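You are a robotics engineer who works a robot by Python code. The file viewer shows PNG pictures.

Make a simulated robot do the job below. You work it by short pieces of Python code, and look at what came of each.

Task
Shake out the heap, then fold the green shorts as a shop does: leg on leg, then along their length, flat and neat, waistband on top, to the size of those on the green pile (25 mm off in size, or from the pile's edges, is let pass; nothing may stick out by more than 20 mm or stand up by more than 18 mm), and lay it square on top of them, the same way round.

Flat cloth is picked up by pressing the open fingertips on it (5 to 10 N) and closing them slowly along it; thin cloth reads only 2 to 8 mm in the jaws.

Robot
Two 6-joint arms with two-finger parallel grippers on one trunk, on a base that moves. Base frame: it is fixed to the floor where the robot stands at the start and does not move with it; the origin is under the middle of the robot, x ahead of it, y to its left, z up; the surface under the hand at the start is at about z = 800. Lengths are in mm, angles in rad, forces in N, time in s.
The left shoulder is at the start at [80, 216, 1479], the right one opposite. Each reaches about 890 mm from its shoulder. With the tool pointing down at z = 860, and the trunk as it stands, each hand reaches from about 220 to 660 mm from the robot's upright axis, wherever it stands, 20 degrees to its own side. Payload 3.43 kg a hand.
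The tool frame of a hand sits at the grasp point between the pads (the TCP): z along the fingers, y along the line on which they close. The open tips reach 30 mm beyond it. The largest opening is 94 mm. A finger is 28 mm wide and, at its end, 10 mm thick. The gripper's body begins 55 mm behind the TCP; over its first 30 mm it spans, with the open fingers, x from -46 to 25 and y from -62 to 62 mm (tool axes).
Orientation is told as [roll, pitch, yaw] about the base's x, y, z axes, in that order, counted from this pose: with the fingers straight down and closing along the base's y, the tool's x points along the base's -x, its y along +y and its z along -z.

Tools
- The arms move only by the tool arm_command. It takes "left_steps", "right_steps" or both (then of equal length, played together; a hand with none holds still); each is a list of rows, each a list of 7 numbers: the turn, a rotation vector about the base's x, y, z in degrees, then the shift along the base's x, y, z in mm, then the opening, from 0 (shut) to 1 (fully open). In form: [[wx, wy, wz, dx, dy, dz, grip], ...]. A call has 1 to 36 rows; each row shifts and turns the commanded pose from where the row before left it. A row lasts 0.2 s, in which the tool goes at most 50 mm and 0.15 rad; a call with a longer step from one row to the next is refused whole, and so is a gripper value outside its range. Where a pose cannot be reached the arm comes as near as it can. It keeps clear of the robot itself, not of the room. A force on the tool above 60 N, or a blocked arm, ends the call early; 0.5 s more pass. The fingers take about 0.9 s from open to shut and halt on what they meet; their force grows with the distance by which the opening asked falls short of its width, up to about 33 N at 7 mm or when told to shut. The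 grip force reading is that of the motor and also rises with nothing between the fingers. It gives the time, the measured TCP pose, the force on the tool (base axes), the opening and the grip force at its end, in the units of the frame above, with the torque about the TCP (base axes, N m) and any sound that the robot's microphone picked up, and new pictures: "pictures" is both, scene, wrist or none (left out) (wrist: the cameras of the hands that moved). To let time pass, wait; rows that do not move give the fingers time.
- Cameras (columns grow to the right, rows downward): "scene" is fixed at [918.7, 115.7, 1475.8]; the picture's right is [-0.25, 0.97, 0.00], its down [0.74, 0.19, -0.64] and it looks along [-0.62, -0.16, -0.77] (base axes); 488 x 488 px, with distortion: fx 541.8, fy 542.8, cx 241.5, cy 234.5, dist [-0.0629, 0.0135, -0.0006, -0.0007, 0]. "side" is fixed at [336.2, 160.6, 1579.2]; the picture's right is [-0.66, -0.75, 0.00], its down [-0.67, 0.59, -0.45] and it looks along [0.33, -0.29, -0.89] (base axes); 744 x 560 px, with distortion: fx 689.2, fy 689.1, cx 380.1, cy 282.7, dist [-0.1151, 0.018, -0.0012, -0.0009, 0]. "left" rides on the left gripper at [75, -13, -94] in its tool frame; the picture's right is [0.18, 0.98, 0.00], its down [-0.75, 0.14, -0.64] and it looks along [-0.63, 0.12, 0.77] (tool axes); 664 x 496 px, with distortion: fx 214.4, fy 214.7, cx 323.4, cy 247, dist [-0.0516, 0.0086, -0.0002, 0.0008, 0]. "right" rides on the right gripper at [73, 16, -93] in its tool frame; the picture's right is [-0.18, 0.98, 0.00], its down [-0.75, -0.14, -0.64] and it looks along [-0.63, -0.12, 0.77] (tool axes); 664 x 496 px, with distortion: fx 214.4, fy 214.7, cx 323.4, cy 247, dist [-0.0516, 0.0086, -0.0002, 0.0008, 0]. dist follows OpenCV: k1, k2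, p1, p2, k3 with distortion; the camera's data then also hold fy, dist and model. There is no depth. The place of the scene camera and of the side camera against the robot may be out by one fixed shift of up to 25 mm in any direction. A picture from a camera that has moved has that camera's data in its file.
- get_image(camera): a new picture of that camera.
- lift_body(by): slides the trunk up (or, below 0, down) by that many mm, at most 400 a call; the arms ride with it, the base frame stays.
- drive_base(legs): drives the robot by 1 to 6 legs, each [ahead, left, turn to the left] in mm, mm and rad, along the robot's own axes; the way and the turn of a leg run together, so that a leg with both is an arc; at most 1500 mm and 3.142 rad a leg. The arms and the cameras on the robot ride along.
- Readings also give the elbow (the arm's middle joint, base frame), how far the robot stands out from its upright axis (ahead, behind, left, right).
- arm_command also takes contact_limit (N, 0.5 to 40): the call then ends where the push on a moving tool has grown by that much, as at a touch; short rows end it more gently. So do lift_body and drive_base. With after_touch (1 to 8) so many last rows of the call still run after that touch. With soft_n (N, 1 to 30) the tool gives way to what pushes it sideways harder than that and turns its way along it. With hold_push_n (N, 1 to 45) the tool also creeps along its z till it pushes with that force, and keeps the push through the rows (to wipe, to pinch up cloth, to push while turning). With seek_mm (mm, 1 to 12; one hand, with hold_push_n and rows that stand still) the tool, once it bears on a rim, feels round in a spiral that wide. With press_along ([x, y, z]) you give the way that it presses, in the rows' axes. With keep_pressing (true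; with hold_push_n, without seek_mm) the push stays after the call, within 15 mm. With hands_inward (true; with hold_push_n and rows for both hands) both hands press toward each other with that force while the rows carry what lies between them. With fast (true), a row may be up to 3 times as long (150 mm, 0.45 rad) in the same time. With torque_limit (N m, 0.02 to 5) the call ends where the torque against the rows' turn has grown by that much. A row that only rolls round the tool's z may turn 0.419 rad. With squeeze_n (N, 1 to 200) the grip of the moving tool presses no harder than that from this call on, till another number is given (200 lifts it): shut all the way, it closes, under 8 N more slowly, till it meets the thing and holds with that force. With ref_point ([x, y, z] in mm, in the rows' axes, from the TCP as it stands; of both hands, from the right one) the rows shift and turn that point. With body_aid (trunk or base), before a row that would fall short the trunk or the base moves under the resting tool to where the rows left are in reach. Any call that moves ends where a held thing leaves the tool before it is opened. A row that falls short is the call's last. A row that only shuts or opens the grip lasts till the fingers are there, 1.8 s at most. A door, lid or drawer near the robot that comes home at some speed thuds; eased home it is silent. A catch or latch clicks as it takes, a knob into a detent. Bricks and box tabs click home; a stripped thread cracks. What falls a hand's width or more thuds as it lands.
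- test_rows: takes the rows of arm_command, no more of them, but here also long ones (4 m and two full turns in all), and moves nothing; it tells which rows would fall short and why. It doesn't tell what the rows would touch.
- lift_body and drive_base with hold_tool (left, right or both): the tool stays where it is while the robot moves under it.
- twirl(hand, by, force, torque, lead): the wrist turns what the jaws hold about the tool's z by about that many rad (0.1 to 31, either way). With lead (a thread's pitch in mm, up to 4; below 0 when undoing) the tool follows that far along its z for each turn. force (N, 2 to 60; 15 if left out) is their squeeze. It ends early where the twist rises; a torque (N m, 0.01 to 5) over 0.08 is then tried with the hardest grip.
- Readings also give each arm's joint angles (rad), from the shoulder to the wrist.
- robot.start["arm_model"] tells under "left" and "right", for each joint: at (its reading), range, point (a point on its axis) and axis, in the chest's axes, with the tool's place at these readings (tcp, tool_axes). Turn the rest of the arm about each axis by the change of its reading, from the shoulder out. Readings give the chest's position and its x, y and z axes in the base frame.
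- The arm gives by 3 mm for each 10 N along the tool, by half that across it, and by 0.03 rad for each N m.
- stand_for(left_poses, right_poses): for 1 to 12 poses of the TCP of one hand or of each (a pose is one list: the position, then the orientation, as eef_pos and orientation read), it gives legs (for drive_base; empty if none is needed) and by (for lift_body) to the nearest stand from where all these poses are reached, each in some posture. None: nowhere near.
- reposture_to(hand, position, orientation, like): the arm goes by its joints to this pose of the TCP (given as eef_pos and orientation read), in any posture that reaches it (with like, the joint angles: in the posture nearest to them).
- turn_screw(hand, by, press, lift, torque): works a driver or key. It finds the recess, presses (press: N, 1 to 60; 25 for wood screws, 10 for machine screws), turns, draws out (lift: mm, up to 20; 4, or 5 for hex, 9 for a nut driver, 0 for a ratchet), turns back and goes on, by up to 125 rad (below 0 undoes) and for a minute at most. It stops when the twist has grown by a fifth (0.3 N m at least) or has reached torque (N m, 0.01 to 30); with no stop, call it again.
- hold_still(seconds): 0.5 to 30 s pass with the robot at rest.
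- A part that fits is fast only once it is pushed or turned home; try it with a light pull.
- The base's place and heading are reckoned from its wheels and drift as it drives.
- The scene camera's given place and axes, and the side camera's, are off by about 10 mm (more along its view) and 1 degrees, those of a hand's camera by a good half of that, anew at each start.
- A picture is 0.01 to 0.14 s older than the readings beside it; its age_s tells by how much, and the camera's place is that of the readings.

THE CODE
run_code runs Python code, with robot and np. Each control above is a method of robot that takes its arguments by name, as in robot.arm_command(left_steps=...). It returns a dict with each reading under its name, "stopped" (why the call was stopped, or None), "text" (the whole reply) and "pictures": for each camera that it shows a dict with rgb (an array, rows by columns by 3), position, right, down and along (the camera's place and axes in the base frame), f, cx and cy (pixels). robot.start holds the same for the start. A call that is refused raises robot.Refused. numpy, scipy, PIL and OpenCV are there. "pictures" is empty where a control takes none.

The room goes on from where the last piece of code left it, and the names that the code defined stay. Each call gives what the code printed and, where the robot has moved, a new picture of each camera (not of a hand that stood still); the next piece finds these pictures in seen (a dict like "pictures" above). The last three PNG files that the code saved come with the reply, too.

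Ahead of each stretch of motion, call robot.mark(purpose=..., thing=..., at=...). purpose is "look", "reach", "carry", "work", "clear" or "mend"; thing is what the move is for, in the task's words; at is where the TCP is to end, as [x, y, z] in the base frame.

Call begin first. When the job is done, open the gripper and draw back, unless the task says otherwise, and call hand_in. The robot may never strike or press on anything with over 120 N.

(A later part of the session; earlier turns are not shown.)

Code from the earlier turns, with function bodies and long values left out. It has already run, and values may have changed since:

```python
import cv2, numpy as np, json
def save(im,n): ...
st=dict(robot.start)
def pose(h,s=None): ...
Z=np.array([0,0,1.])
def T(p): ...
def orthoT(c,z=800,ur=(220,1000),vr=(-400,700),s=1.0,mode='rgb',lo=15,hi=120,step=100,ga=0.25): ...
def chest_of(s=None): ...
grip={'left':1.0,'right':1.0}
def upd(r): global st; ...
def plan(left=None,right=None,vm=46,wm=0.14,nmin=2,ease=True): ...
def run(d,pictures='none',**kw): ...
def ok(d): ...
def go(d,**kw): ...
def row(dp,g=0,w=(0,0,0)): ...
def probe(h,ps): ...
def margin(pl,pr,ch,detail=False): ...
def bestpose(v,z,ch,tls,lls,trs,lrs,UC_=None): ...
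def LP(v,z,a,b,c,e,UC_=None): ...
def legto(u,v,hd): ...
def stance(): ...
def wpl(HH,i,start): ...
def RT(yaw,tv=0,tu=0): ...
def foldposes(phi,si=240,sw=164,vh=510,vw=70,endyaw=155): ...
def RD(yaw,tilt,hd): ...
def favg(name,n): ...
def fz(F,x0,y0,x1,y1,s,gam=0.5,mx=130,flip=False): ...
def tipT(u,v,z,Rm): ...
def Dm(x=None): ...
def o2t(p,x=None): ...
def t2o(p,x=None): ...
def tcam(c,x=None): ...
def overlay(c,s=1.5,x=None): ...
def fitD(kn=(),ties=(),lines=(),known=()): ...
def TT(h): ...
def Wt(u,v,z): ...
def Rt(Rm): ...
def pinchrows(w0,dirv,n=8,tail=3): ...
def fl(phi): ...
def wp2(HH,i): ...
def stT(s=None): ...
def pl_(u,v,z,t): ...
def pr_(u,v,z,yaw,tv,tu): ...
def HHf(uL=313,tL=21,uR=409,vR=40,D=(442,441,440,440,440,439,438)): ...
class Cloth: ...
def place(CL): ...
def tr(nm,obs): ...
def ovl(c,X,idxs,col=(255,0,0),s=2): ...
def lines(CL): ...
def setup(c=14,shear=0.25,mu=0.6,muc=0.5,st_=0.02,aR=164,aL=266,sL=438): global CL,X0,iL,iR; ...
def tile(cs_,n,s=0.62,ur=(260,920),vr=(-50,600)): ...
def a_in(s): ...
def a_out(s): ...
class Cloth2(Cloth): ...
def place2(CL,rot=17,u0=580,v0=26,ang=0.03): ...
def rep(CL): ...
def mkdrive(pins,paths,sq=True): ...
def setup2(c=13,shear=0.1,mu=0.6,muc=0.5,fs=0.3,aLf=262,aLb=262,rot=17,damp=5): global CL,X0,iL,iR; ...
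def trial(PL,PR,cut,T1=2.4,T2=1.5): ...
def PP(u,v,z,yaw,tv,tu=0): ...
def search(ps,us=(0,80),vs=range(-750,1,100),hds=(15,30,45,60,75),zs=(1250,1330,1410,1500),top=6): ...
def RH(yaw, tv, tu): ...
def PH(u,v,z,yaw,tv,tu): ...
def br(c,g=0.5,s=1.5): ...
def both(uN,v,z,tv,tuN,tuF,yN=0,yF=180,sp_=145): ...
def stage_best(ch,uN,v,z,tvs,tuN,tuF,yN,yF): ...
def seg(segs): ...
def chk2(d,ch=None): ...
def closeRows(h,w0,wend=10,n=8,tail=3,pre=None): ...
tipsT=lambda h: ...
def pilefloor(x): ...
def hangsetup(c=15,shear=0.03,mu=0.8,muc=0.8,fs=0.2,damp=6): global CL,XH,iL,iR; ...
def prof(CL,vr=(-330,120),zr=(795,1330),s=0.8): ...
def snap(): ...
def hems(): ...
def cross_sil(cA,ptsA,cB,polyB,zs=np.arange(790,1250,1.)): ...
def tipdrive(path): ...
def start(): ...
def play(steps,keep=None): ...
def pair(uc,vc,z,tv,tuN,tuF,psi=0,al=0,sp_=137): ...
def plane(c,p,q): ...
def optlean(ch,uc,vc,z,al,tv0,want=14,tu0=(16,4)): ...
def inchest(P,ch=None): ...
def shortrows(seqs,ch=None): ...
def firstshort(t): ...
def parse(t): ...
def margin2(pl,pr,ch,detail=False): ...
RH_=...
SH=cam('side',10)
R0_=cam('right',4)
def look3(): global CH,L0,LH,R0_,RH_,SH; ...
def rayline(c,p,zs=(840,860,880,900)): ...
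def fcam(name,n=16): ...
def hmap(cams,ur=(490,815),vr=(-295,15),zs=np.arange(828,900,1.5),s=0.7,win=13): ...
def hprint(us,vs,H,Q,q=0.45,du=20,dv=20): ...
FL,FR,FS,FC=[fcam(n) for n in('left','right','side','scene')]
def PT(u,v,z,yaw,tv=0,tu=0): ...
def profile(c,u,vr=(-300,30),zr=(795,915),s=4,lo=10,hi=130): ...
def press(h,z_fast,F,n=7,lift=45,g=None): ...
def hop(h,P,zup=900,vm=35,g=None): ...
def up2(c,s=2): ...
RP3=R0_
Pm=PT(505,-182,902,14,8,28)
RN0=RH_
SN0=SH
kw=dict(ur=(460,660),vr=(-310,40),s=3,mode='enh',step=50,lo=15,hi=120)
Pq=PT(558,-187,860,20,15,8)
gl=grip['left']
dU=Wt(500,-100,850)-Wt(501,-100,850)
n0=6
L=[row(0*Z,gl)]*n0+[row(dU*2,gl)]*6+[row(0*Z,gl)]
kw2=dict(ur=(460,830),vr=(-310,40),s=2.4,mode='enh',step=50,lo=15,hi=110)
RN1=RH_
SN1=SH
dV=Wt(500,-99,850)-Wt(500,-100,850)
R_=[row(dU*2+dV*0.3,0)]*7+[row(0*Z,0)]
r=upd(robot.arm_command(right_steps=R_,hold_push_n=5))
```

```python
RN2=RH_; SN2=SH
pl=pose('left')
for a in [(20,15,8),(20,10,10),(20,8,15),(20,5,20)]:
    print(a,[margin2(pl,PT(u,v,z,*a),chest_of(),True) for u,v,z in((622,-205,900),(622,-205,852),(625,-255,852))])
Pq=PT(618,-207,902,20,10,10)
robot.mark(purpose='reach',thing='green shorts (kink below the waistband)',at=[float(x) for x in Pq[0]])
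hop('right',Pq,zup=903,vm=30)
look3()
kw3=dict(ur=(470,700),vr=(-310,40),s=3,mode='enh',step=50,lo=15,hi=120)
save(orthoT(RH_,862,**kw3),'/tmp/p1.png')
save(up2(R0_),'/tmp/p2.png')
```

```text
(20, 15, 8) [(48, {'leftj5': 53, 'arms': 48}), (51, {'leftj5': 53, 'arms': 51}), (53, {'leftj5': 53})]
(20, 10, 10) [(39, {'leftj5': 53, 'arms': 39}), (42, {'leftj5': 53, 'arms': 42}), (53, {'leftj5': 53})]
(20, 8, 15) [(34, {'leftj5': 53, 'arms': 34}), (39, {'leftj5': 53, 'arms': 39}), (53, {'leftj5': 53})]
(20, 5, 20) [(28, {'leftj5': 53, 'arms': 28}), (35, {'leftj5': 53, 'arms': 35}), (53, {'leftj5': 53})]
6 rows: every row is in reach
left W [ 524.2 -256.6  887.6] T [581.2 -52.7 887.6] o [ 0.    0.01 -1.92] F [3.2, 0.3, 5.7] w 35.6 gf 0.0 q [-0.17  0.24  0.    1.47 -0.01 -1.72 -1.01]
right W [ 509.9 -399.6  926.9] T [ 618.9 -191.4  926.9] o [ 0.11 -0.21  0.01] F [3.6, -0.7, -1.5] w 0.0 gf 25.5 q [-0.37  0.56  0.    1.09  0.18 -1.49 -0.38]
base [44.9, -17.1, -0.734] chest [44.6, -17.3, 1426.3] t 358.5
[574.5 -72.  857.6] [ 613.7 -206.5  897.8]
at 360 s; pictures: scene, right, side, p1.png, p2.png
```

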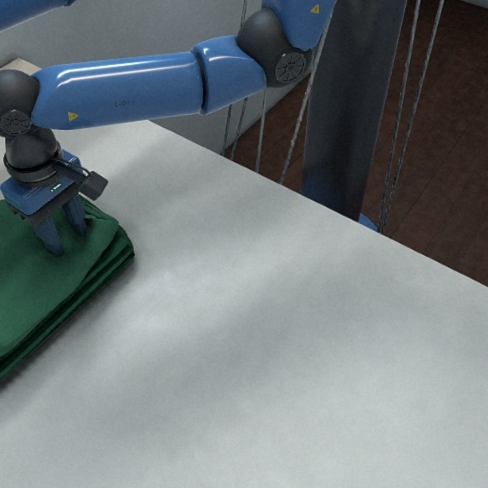

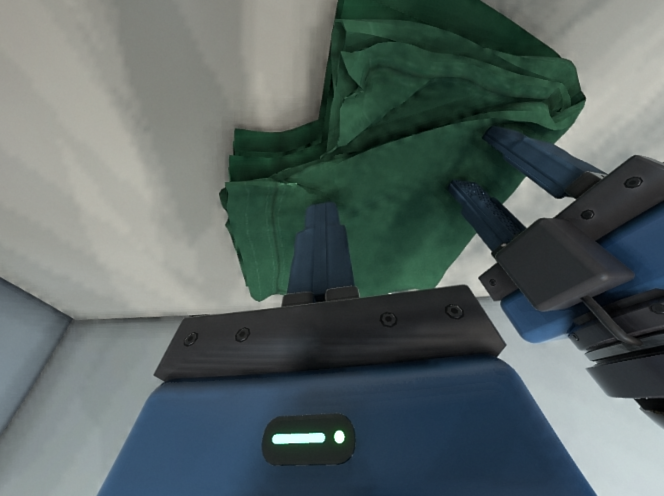

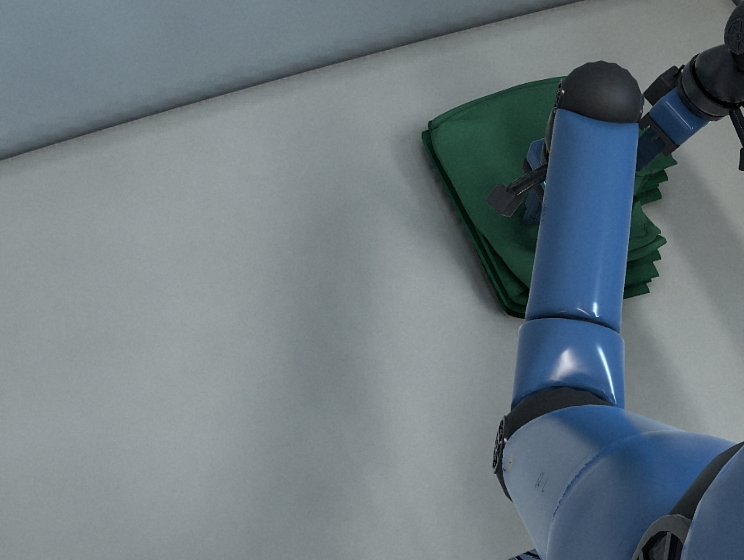

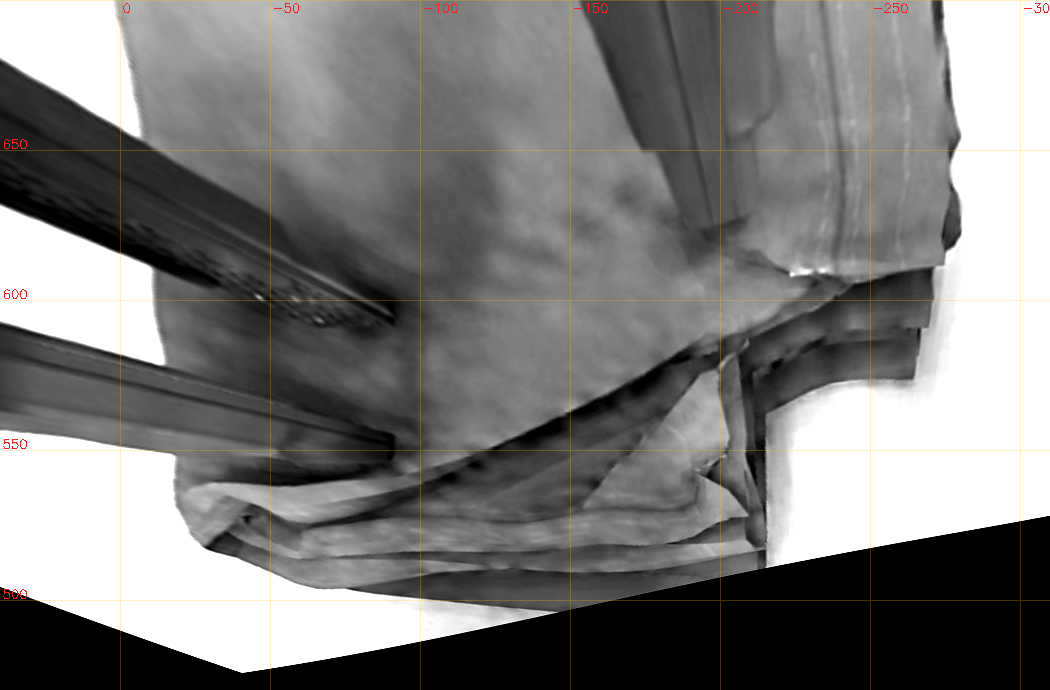

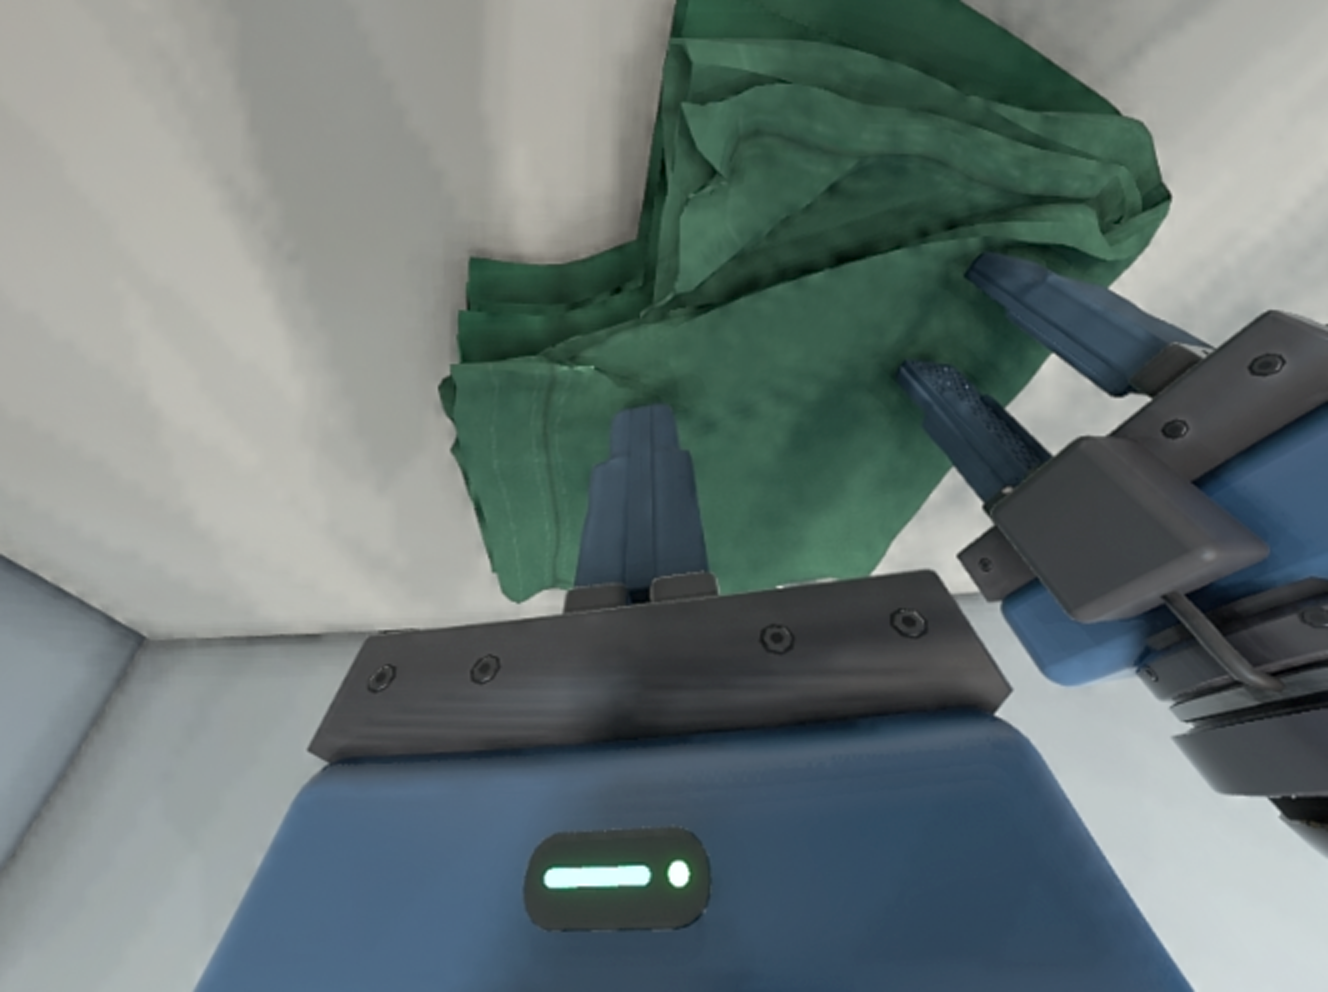

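```python
FR2=fcam('right',30); FS2=fcam('side',20)
def zf(c,x0,y0,x1,y1,s,lo=15,hi=120,tick=20,sharp=0):
    g=c['fl'][...,1]; g=cv2.resize(g[y0:y1,x0:x1],None,fx=s,fy=s,interpolation=cv2.INTER_CUBIC)
    if sharp: g=g+sharp*(g-cv2.GaussianBlur(g,(0,0),s*3))
    g=(np.clip((g-lo)/(hi-lo),0,1)*255).astype(np.uint8); im=np.ascontiguousarray(np.stack([g]*3,-1))
    for x in range(int(np.ceil(x0/tick))*tick,x1,tick):
        q=int((x-x0+0.5)*s); cv2.line(im,(q,0),(q,8),(255,0,0),1); cv2.putText(im,str(x),(q-12,20),0,0.4,(255,0,0),1)
    for y in range(int(np.ceil(y0/tick))*tick,y1,tick):
        q=int((y-y0+0.5)*s); cv2.line(im,(0,q),(8,q),(255,0,0),1); cv2.putText(im,str(y),(10,q+4),0,0.4,(255,0,0),1)
    return im
save(zf(FR2,300,5,500,180,7,20,110,sharp=1.0),'/tmp/p1.png')
save(zf(FS2,615,170,695,270,10,15,110,sharp=1.0),'/tmp/p2.png')
save(np.rot90(zf(FR,250,0,420,110,8,20,120,sharp=1.0),0).copy(),'/tmp/p3.png')
```

```text
at 360 s; pictures: p1.png, p2.png, p3.png
```

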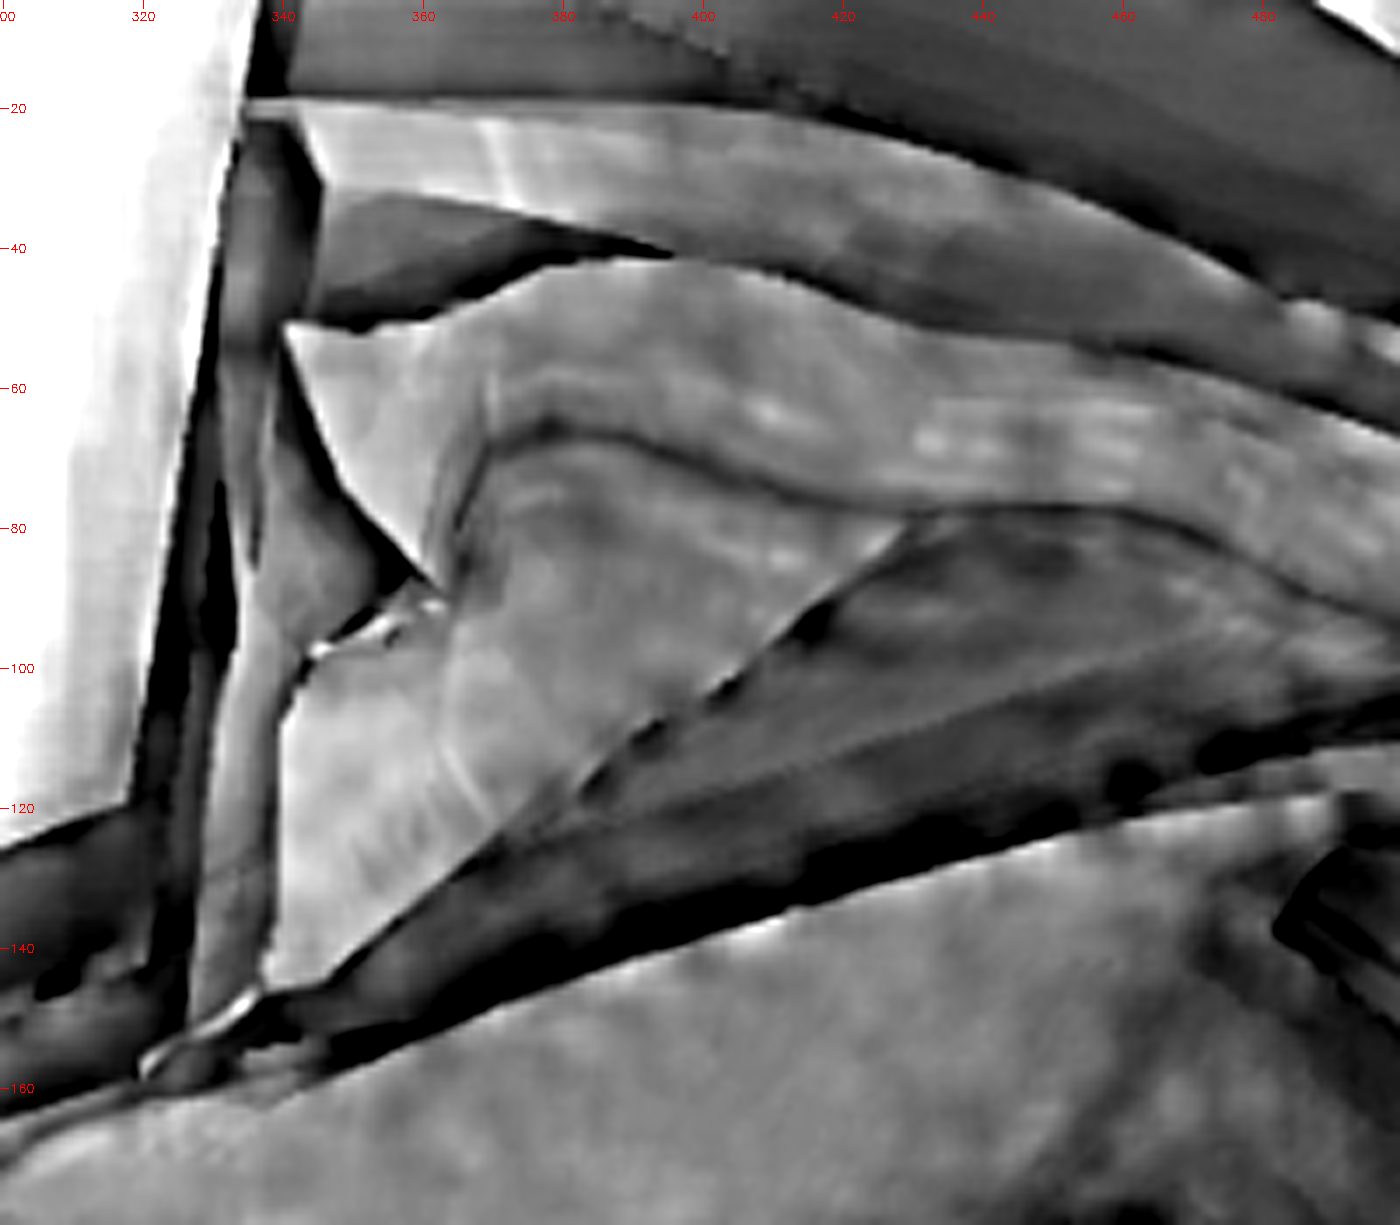

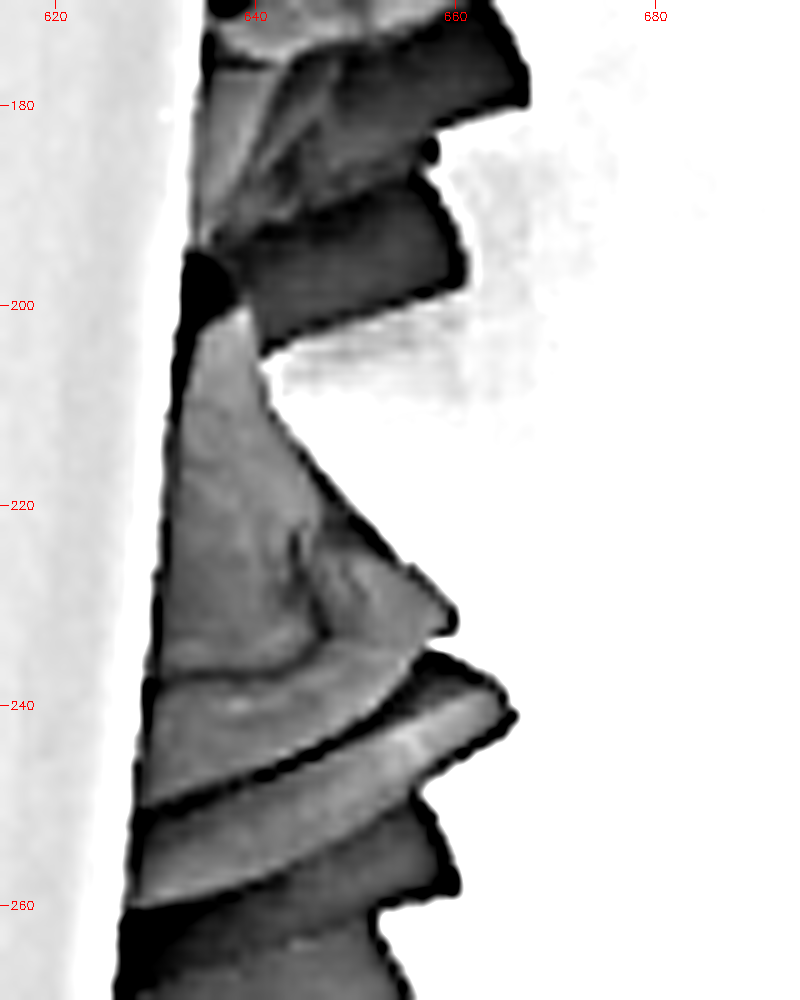

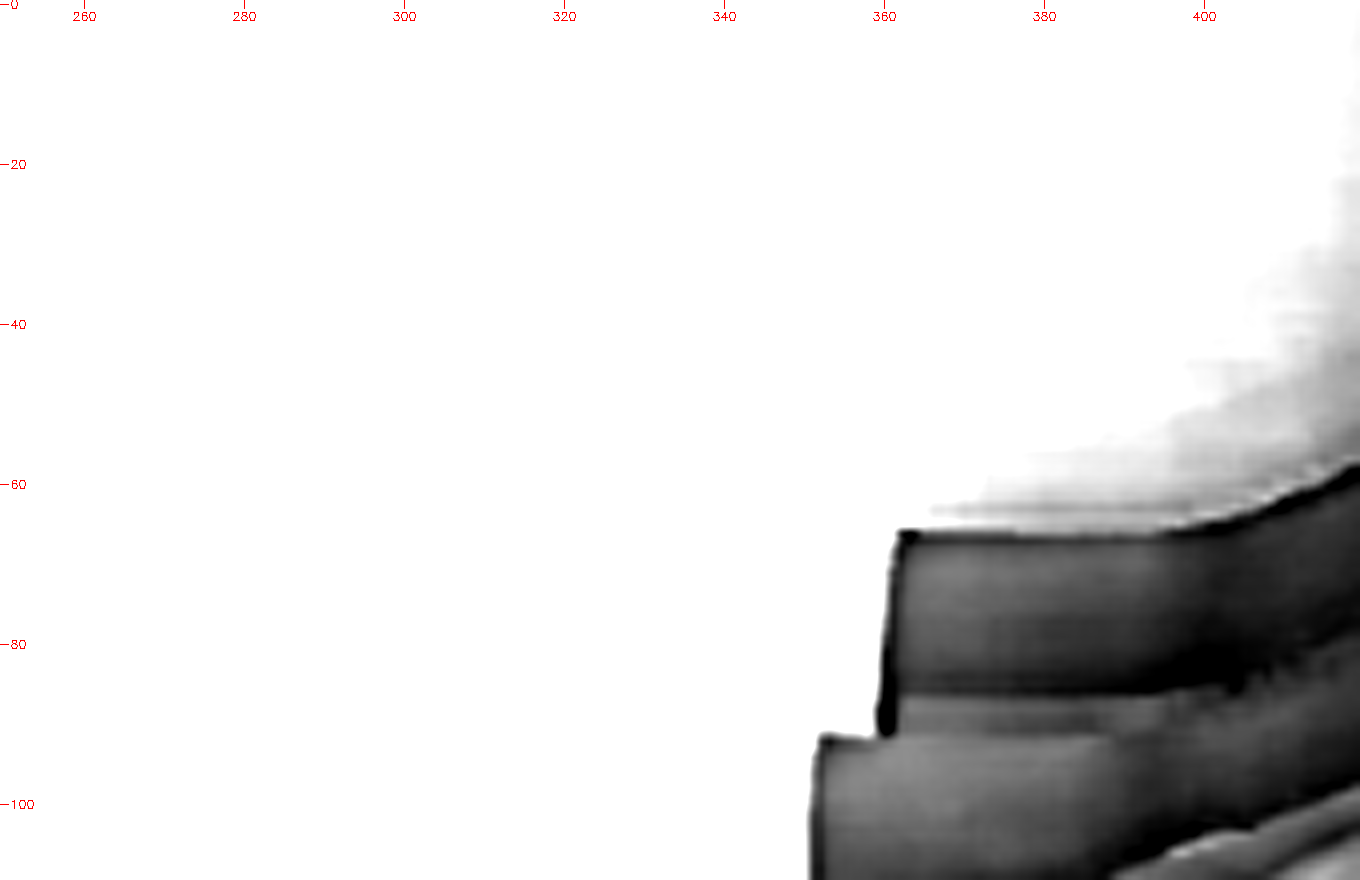

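```python
tr('pleat tip',[(FR2,338,146),(FS2,639,200)])
tr('upper corner',[(FR2,340,51),(FS2,660,231)])
tr('lower corner',[(FR2,335,19),(FS2,666,241)])
tr('notch',[(FR2,362,91),(FS2,645,222)])
tr('pile wn',[(FR2,229,181),(FS2,667,180)])
save(zf(FR2,205,140,360,260,8,20,120,sharp=0.7),'/tmp/p1.png')
save(zf(FS2,625,120,695,200,10,15,110,sharp=0.7),'/tmp/p2.png')
```

```text
pleat tip [ 575. -200.  868.] [0.6 0.6]
upper corner [ 530. -208.  860.] [1.7 1.7]
lower corner [ 518. -213.  853.] [1.2 1.2]
notch [ 545. -193.  866.] [1.9 1.9]
pile wn [ 609. -271.  848.] [9.6 9.6]
at 360 s; pictures: p1.png, p2.png
```

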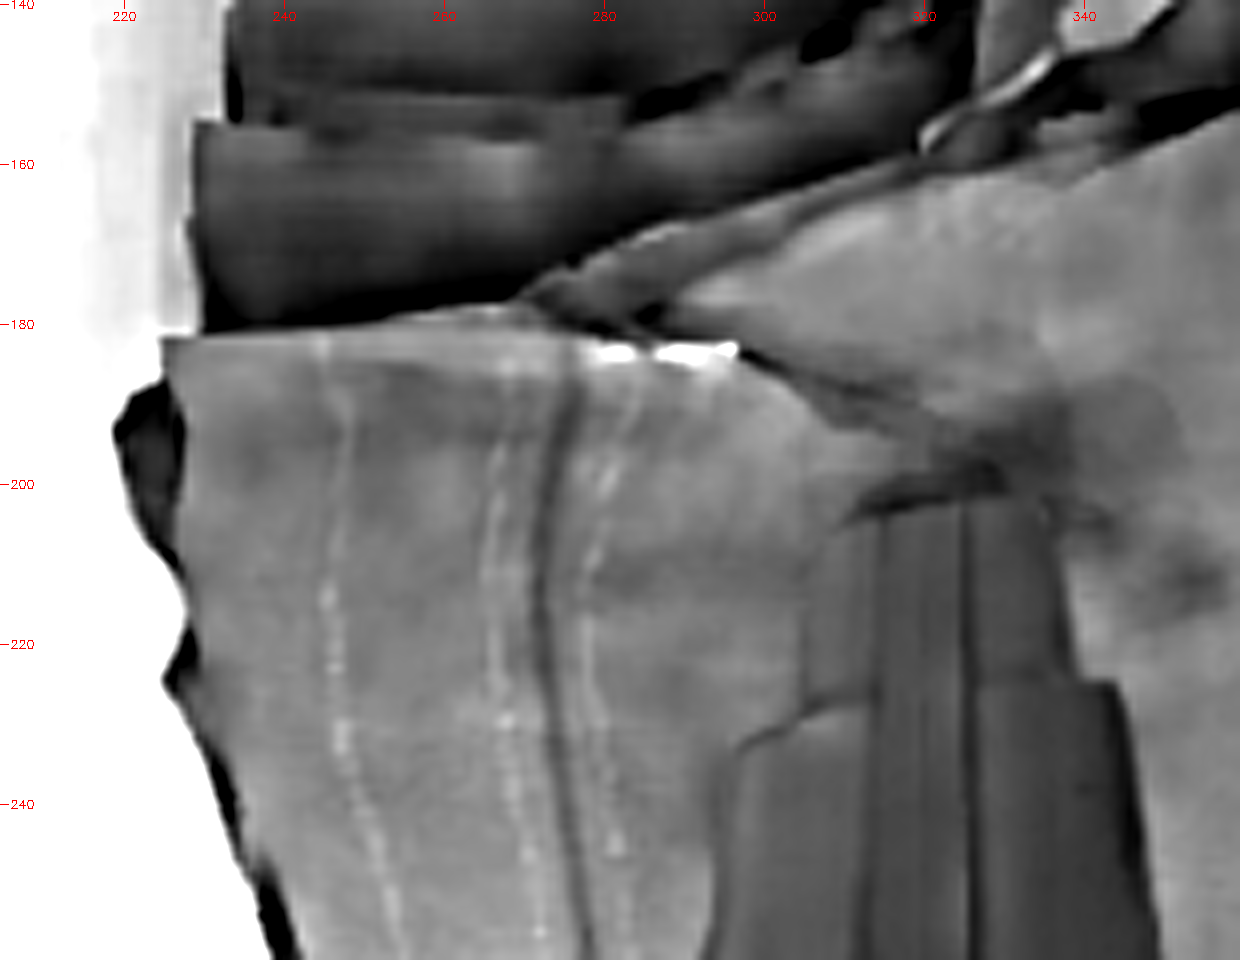

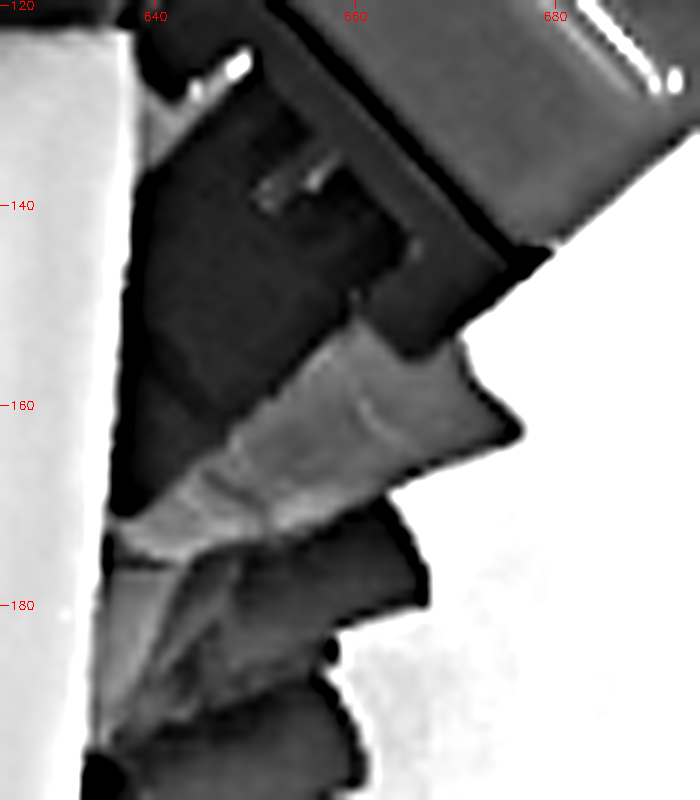

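```python
tr('wb corner',[(FR2,225,182),(FS2,677,163)])
tr('wb seam end',[(FR2,276,183),(FS2,651,173)])
tr('kink',[(FR2,296,183),(FS2,641,175.5)])
tr('pile wn',[(FR2,229,154.5),(FS2,667,180)])
```

```text
wb corner [ 605. -272.  873.] [0.3 0.3]
wb seam end [ 608. -238.  864.] [0.4 0.4]
kink [ 608. -224.  864.] [0.6 0.6]
pile wn [ 606. -275.  834.] [0.1 0.1]
at 360 s; pictures: none, as the robot has not moved
```

```python
Pq=PT(622,-222,886,8,0,6)
print(margin2(pose('left'),Pq,chest_of(),True),margin2(pose('left'),PT(622,-222,852,8,0,6),chest_of(),True))
robot.mark(purpose='work',thing='green shorts (press the waistband corner and hip flat)',at=[float(x) for x in PT(622,-222,856,8,0,6)[0]])
Pm=PT(620,-218,899,10,2,7)
d=plan(right=[(0.65,Pm[0],Pm[1],0.74),(1,Pq[0],Pq[1],0.74)],vm=12,nmin=5)
if ok(d):
    run(d); press('right',864,20,n=8)
look3()
save(up2(R0_),'/tmp/p2.png')
```

```text
(39, {'leftj5': 53, 'arms': 39}) (43, {'leftj5': 53, 'arms': 43})
5 rows: every row is in reach
left W [ 524.  -256.5  887.6] T [581.  -52.7 887.6] o [ 0.    0.01 -1.92] F [2.5, 0.1, 5.8] w 35.6 gf 0.0 q [-0.17  0.24  0.    1.47 -0.01 -1.72 -1.01]
right W [ 514.9 -412.   916.4] T [ 628.  -201.2  916.4] o [-0.02 -0.1  -0.2 ] F [1.6, -1.9, -0.6] w 69.1 gf 0.0 q [-0.42  0.64  0.    0.93 -0.01 -1.47 -0.11]
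base [44.9, -17.1, -0.734] chest [44.4, -17.2, 1426.3] t 361.2
pressed at [ 622.2 -221.5  856.8] [-5.3, -0.7, 19.3] None
[572.8 -71.8 858.1] [ 622.2 -221.5  856.8]
at 364 s; pictures: scene, right, side, p2.png
```

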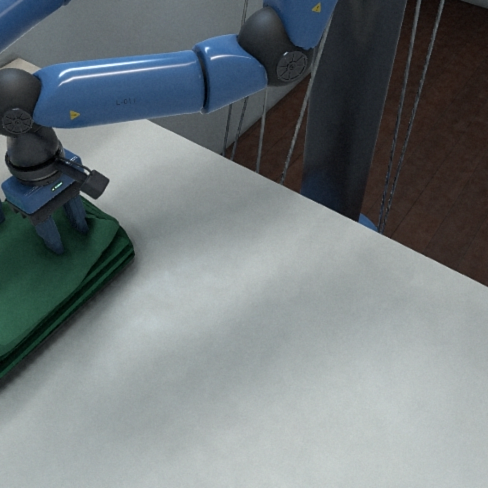

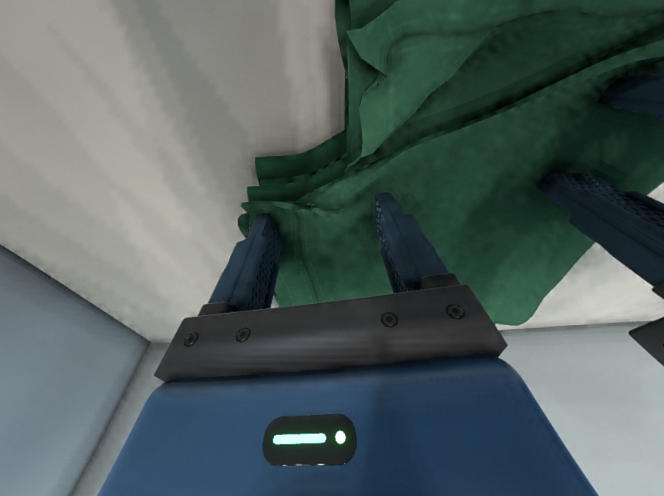

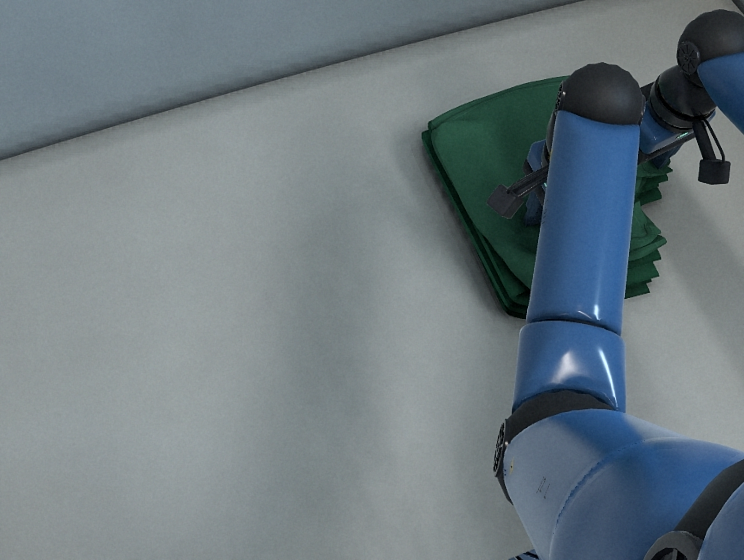

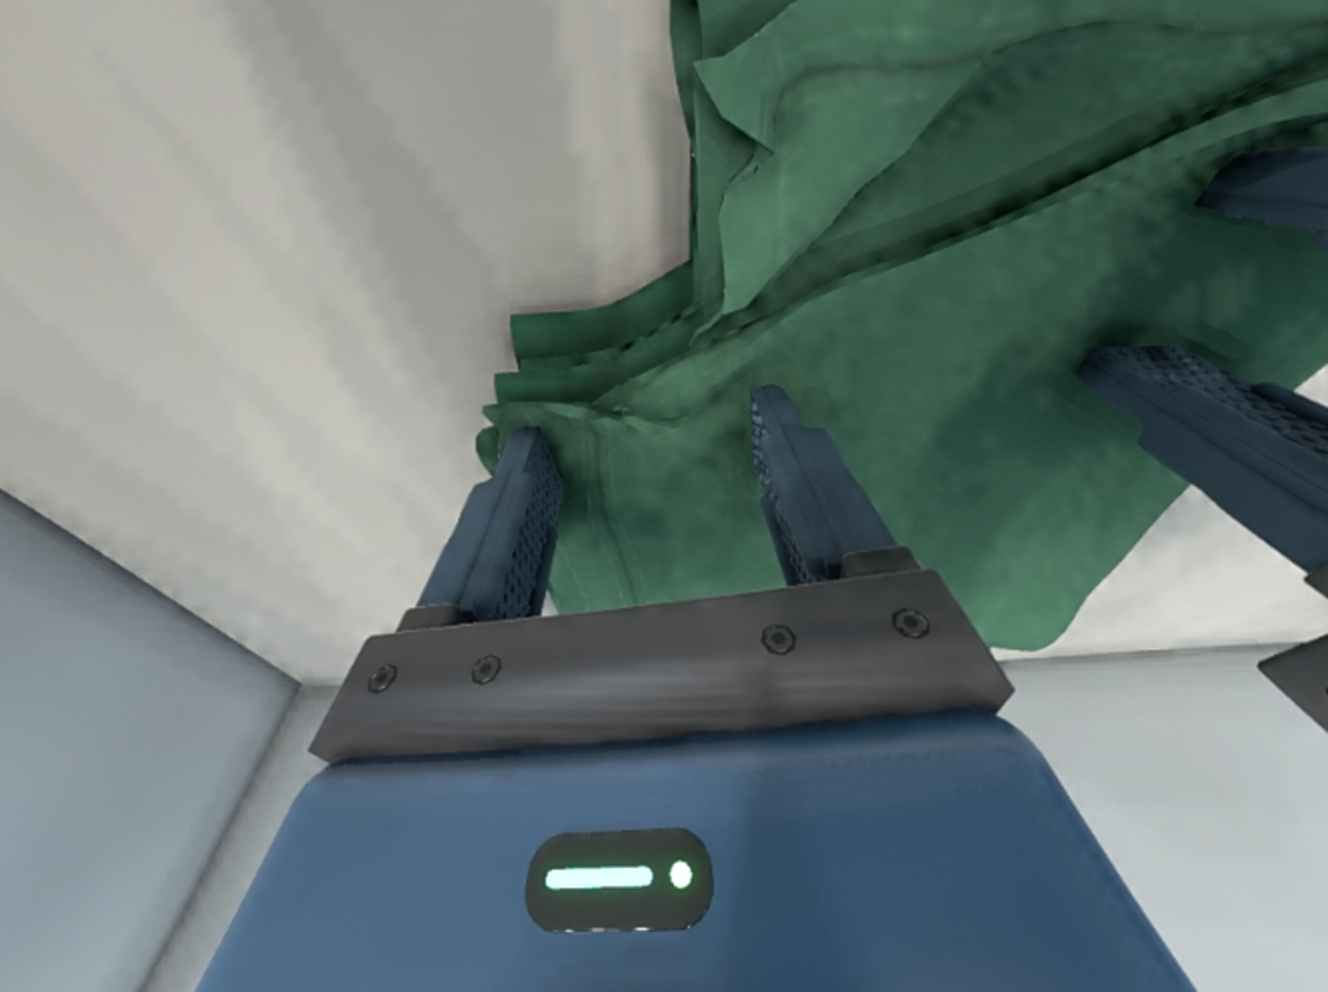

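```python
PLn=PT(775,-75,905,0,0,16)
for yw in (0,-20,20):
  for tu in (12,16,22):
    print(yw,tu,[margin2(PT(u,v,z,yw,0,tu),None,chest_of(),True) for u,v,z in((775,-75,905),(778,-75,852),(778,-170,852))])
def camat(P,h='right'):
    o=np.array([73,16,-93.]) if h=='right' else np.array([75,-13,-94.]); return T(o2t(P[0]+P[1]@o)).round()
for a in [(470,-190,905,8,0,68),(480,-200,905,8,0,68),(490,-220,905,8,0,68),(480,-200,900,8,0,62),(490,-200,905,8,10,68),(490,-200,905,8,-10,68)]:
    P=PT(*a); print(a,camat(P),margin2(PLn,P,chest_of(),True))
```

```text
0 12 [(120, {'leftj5': 123, 'leftelb': 120}), (45, {'leftelb': 45}), (-999, {'left': 'reach'})]
0 16 [(128, {'leftj5': 128, 'leftelb': 139}), (81, {'leftelb': 81}), (-999, {'left': 'reach'})]
0 22 [(140, {'leftj5': 140, 'leftelb': 162}), (112, {'leftelb': 112}), (-999, {'left': 'reach'})]
-20 12 [(120, {'leftj5': 123, 'leftelb': 120}), (45, {'leftelb': 45}), (-999, {'left': 'reach'})]
-20 16 [(128, {'leftj5': 128, 'leftelb': 139}), (81, {'leftelb': 81}), (-999, {'left': 'reach'})]
-20 22 [(140, {'leftj5': 140, 'leftelb': 162}), (112, {'leftelb': 112}), (-999, {'left': 'reach'})]
20 12 [(120, {'leftj5': 123, 'leftelb': 120}), (45, {'leftelb': 45}), (-999, {'left': 'reach'})]
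20 16 [(128, {'leftj5': 128, 'leftelb': 139}), (81, {'leftelb': 81}), (-999, {'left': 'reach'})]
20 22 [(140, {'leftj5': 140, 'leftelb': 162}), (112, {'leftelb': 112}), (-999, {'left': 'reach'})]
(470, -190, 905, 8, 0, 68) [ 328. -184.  882.] (30, {'rightsing': 44, 'rightcol0': 30})
(480, -200, 905, 8, 0, 68) [ 338. -194.  882.] (33, {'rightsing': 40, 'rightcol0': 33})
(490, -220, 905, 8, 0, 68) [ 348. -214.  882.] (34, {'rightsing': 34, 'rightcol0': 36})
(480, -200, 900, 8, 0, 62) [ 336. -194.  892.] (33, {'rightcol0': 33})
(490, -200, 905, 8, 10, 68) [ 349. -216.  882.] (37, {'rightsing': 44, 'rightcol0': 37})
(490, -200, 905, 8, -10, 68) [ 351. -173.  881.] (24, {'rightcol0': 24})
at 364 s; pictures: none, as the robot has not moved
```

```python
Pv=PT(475,-190,905,8,0,68)
robot.mark(purpose='look',thing='green shorts (measure their height from the side)',at=[float(x) for x in Pv[0]])
P1=PT(615,-221,898,8,0,10); P2=PT(550,-205,915,8,0,38)
pl,Rl=pose('left')
PL=PT(574,-45,915,-90)
d=plan(left=[(0.3,pl+Z*45,Rl,None),(0.6,PL[0],PL[1],None),(1,PL[0],PL[1],None)],right=[(0.25,P1[0],P1[1],None),(0.6,P2[0],P2[1],None),(1,Pv[0],Pv[1],None)],vm=35)
go(d)
look3(); RP4=R0_
print(T(RH_['position']).round(1))
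save(np.vstack([profile(RP3,540),profile(R0_,540,lo=10,hi=140)]),'/tmp/p1.png')
```

```text
14 rows: every row is in reach
left W [ 533.2 -230.6  941.3] T [580.4 -25.2 941.3] o [-0.01  0.01 -1.91] F [-0.3, 0.4, -0.2] w 35.6 gf 0.1 q [-0.11  0.23  0.    1.66  0.   -1.9  -1.07]
right W [ 364.8 -325.4  907.9] T [ 456.9 -173.9  907.9] o [-0.33 -1.16  0.01] F [5.4, -1.2, 2.5] w 69.1 gf 0.1 q [-0.61 -0.32  0.    1.74 -0.73 -0.31  0.65]
base [44.9, -17.1, -0.734] chest [44.4, -17.3, 1426.2] t 367.2
[573.9 -44.6 911.3] [ 475.1 -190.8  896.7]
[ 329.4 -187.   870.2]
at 367 s; pictures: scene, right, left, side, p1.png
```

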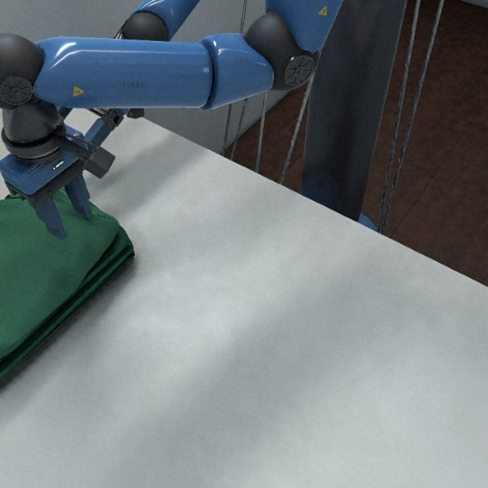

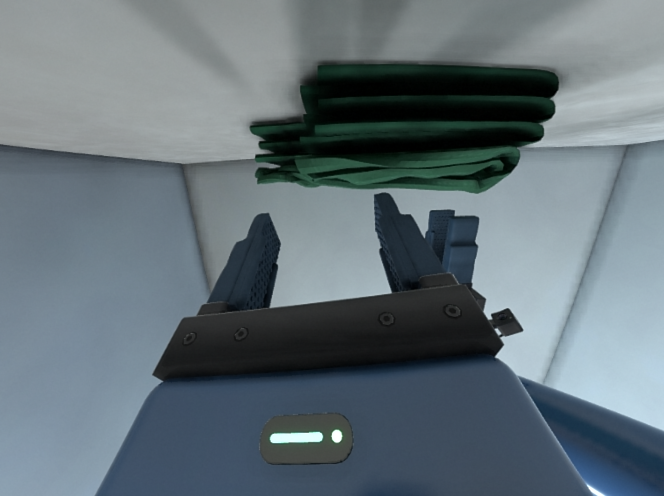

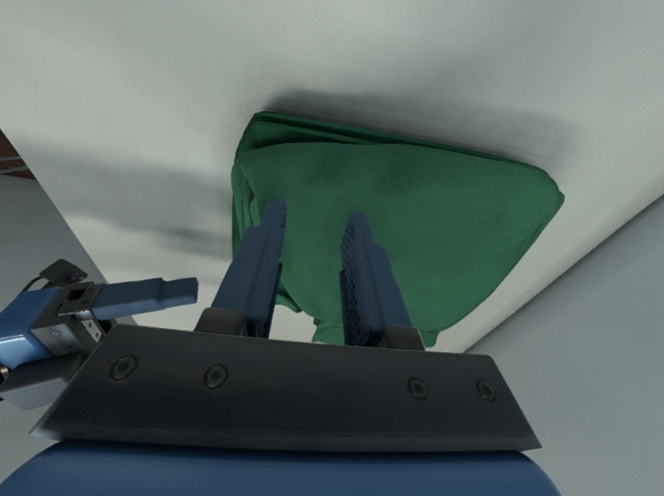

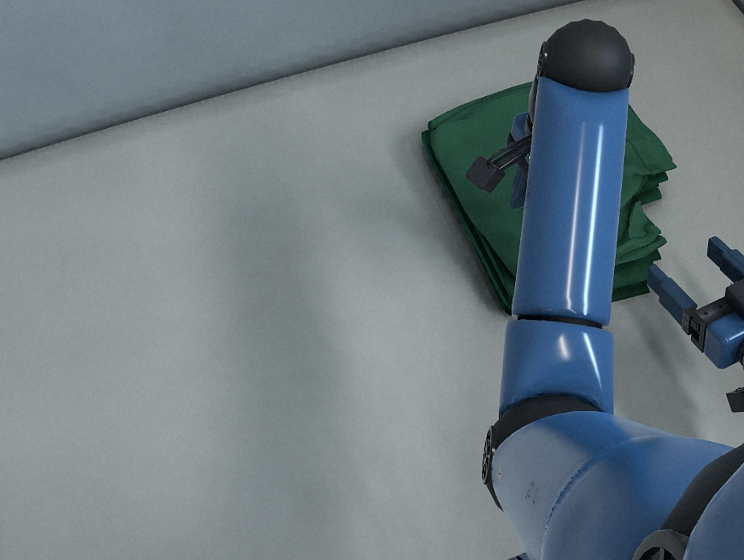

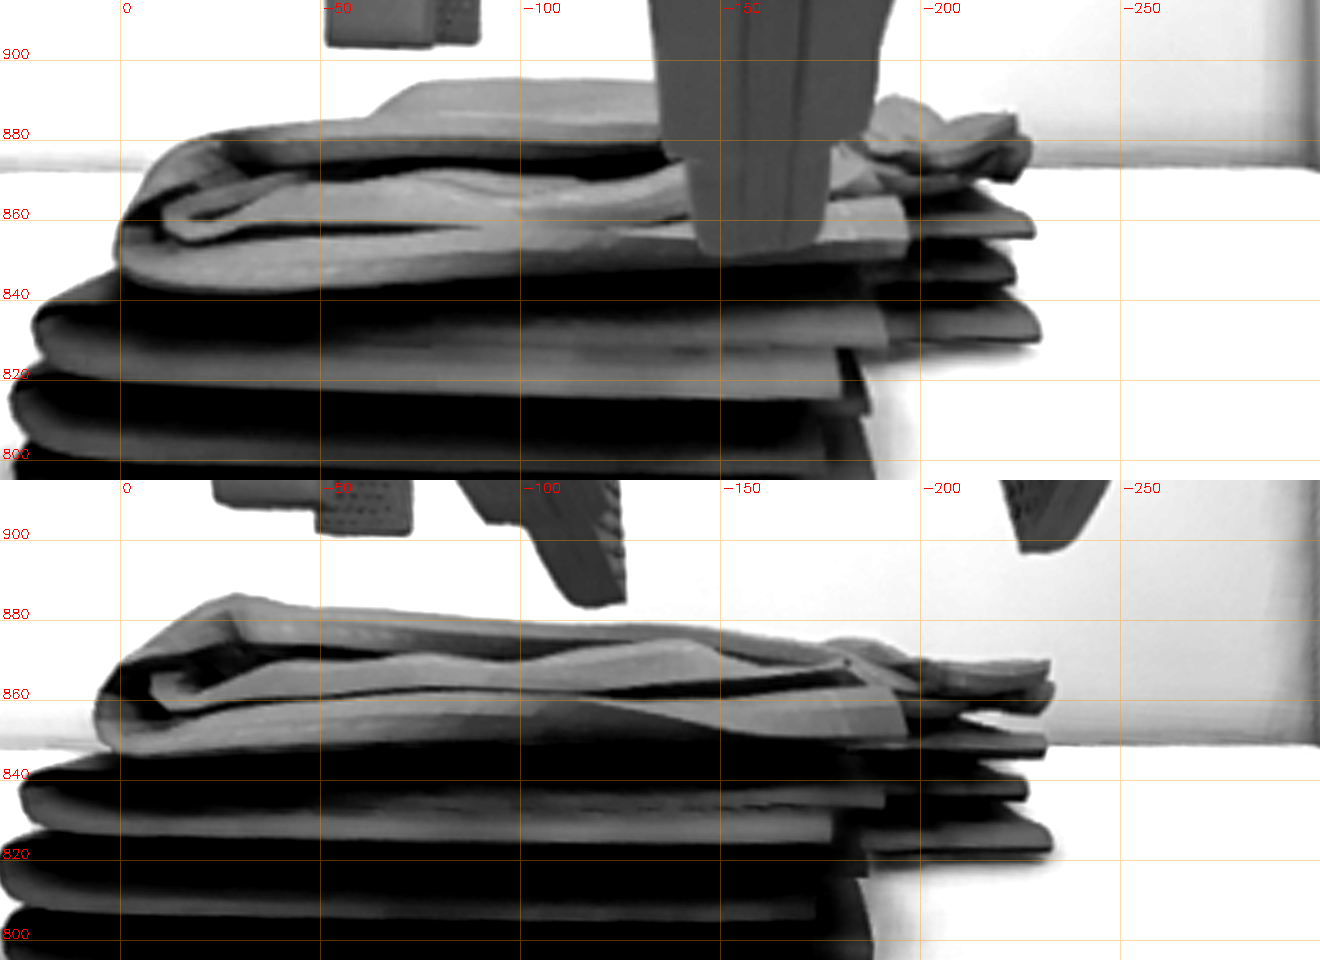

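```python
RP4=RH_
FR3=fcam('right',16); FL3=fcam('left',16)
save(np.vstack([profile(FR3,530,lo=10,hi=140)]),'/tmp/p1.png')
save(zf(FL3,215,100,335,260,7,20,130,sharp=0.7),'/tmp/p2.png')
save(zf(FR3,420,120,560,210,9,10,130,sharp=0.3),'/tmp/p3.png')
```

```text
at 367 s; pictures: p1.png, p2.png, p3.png
```

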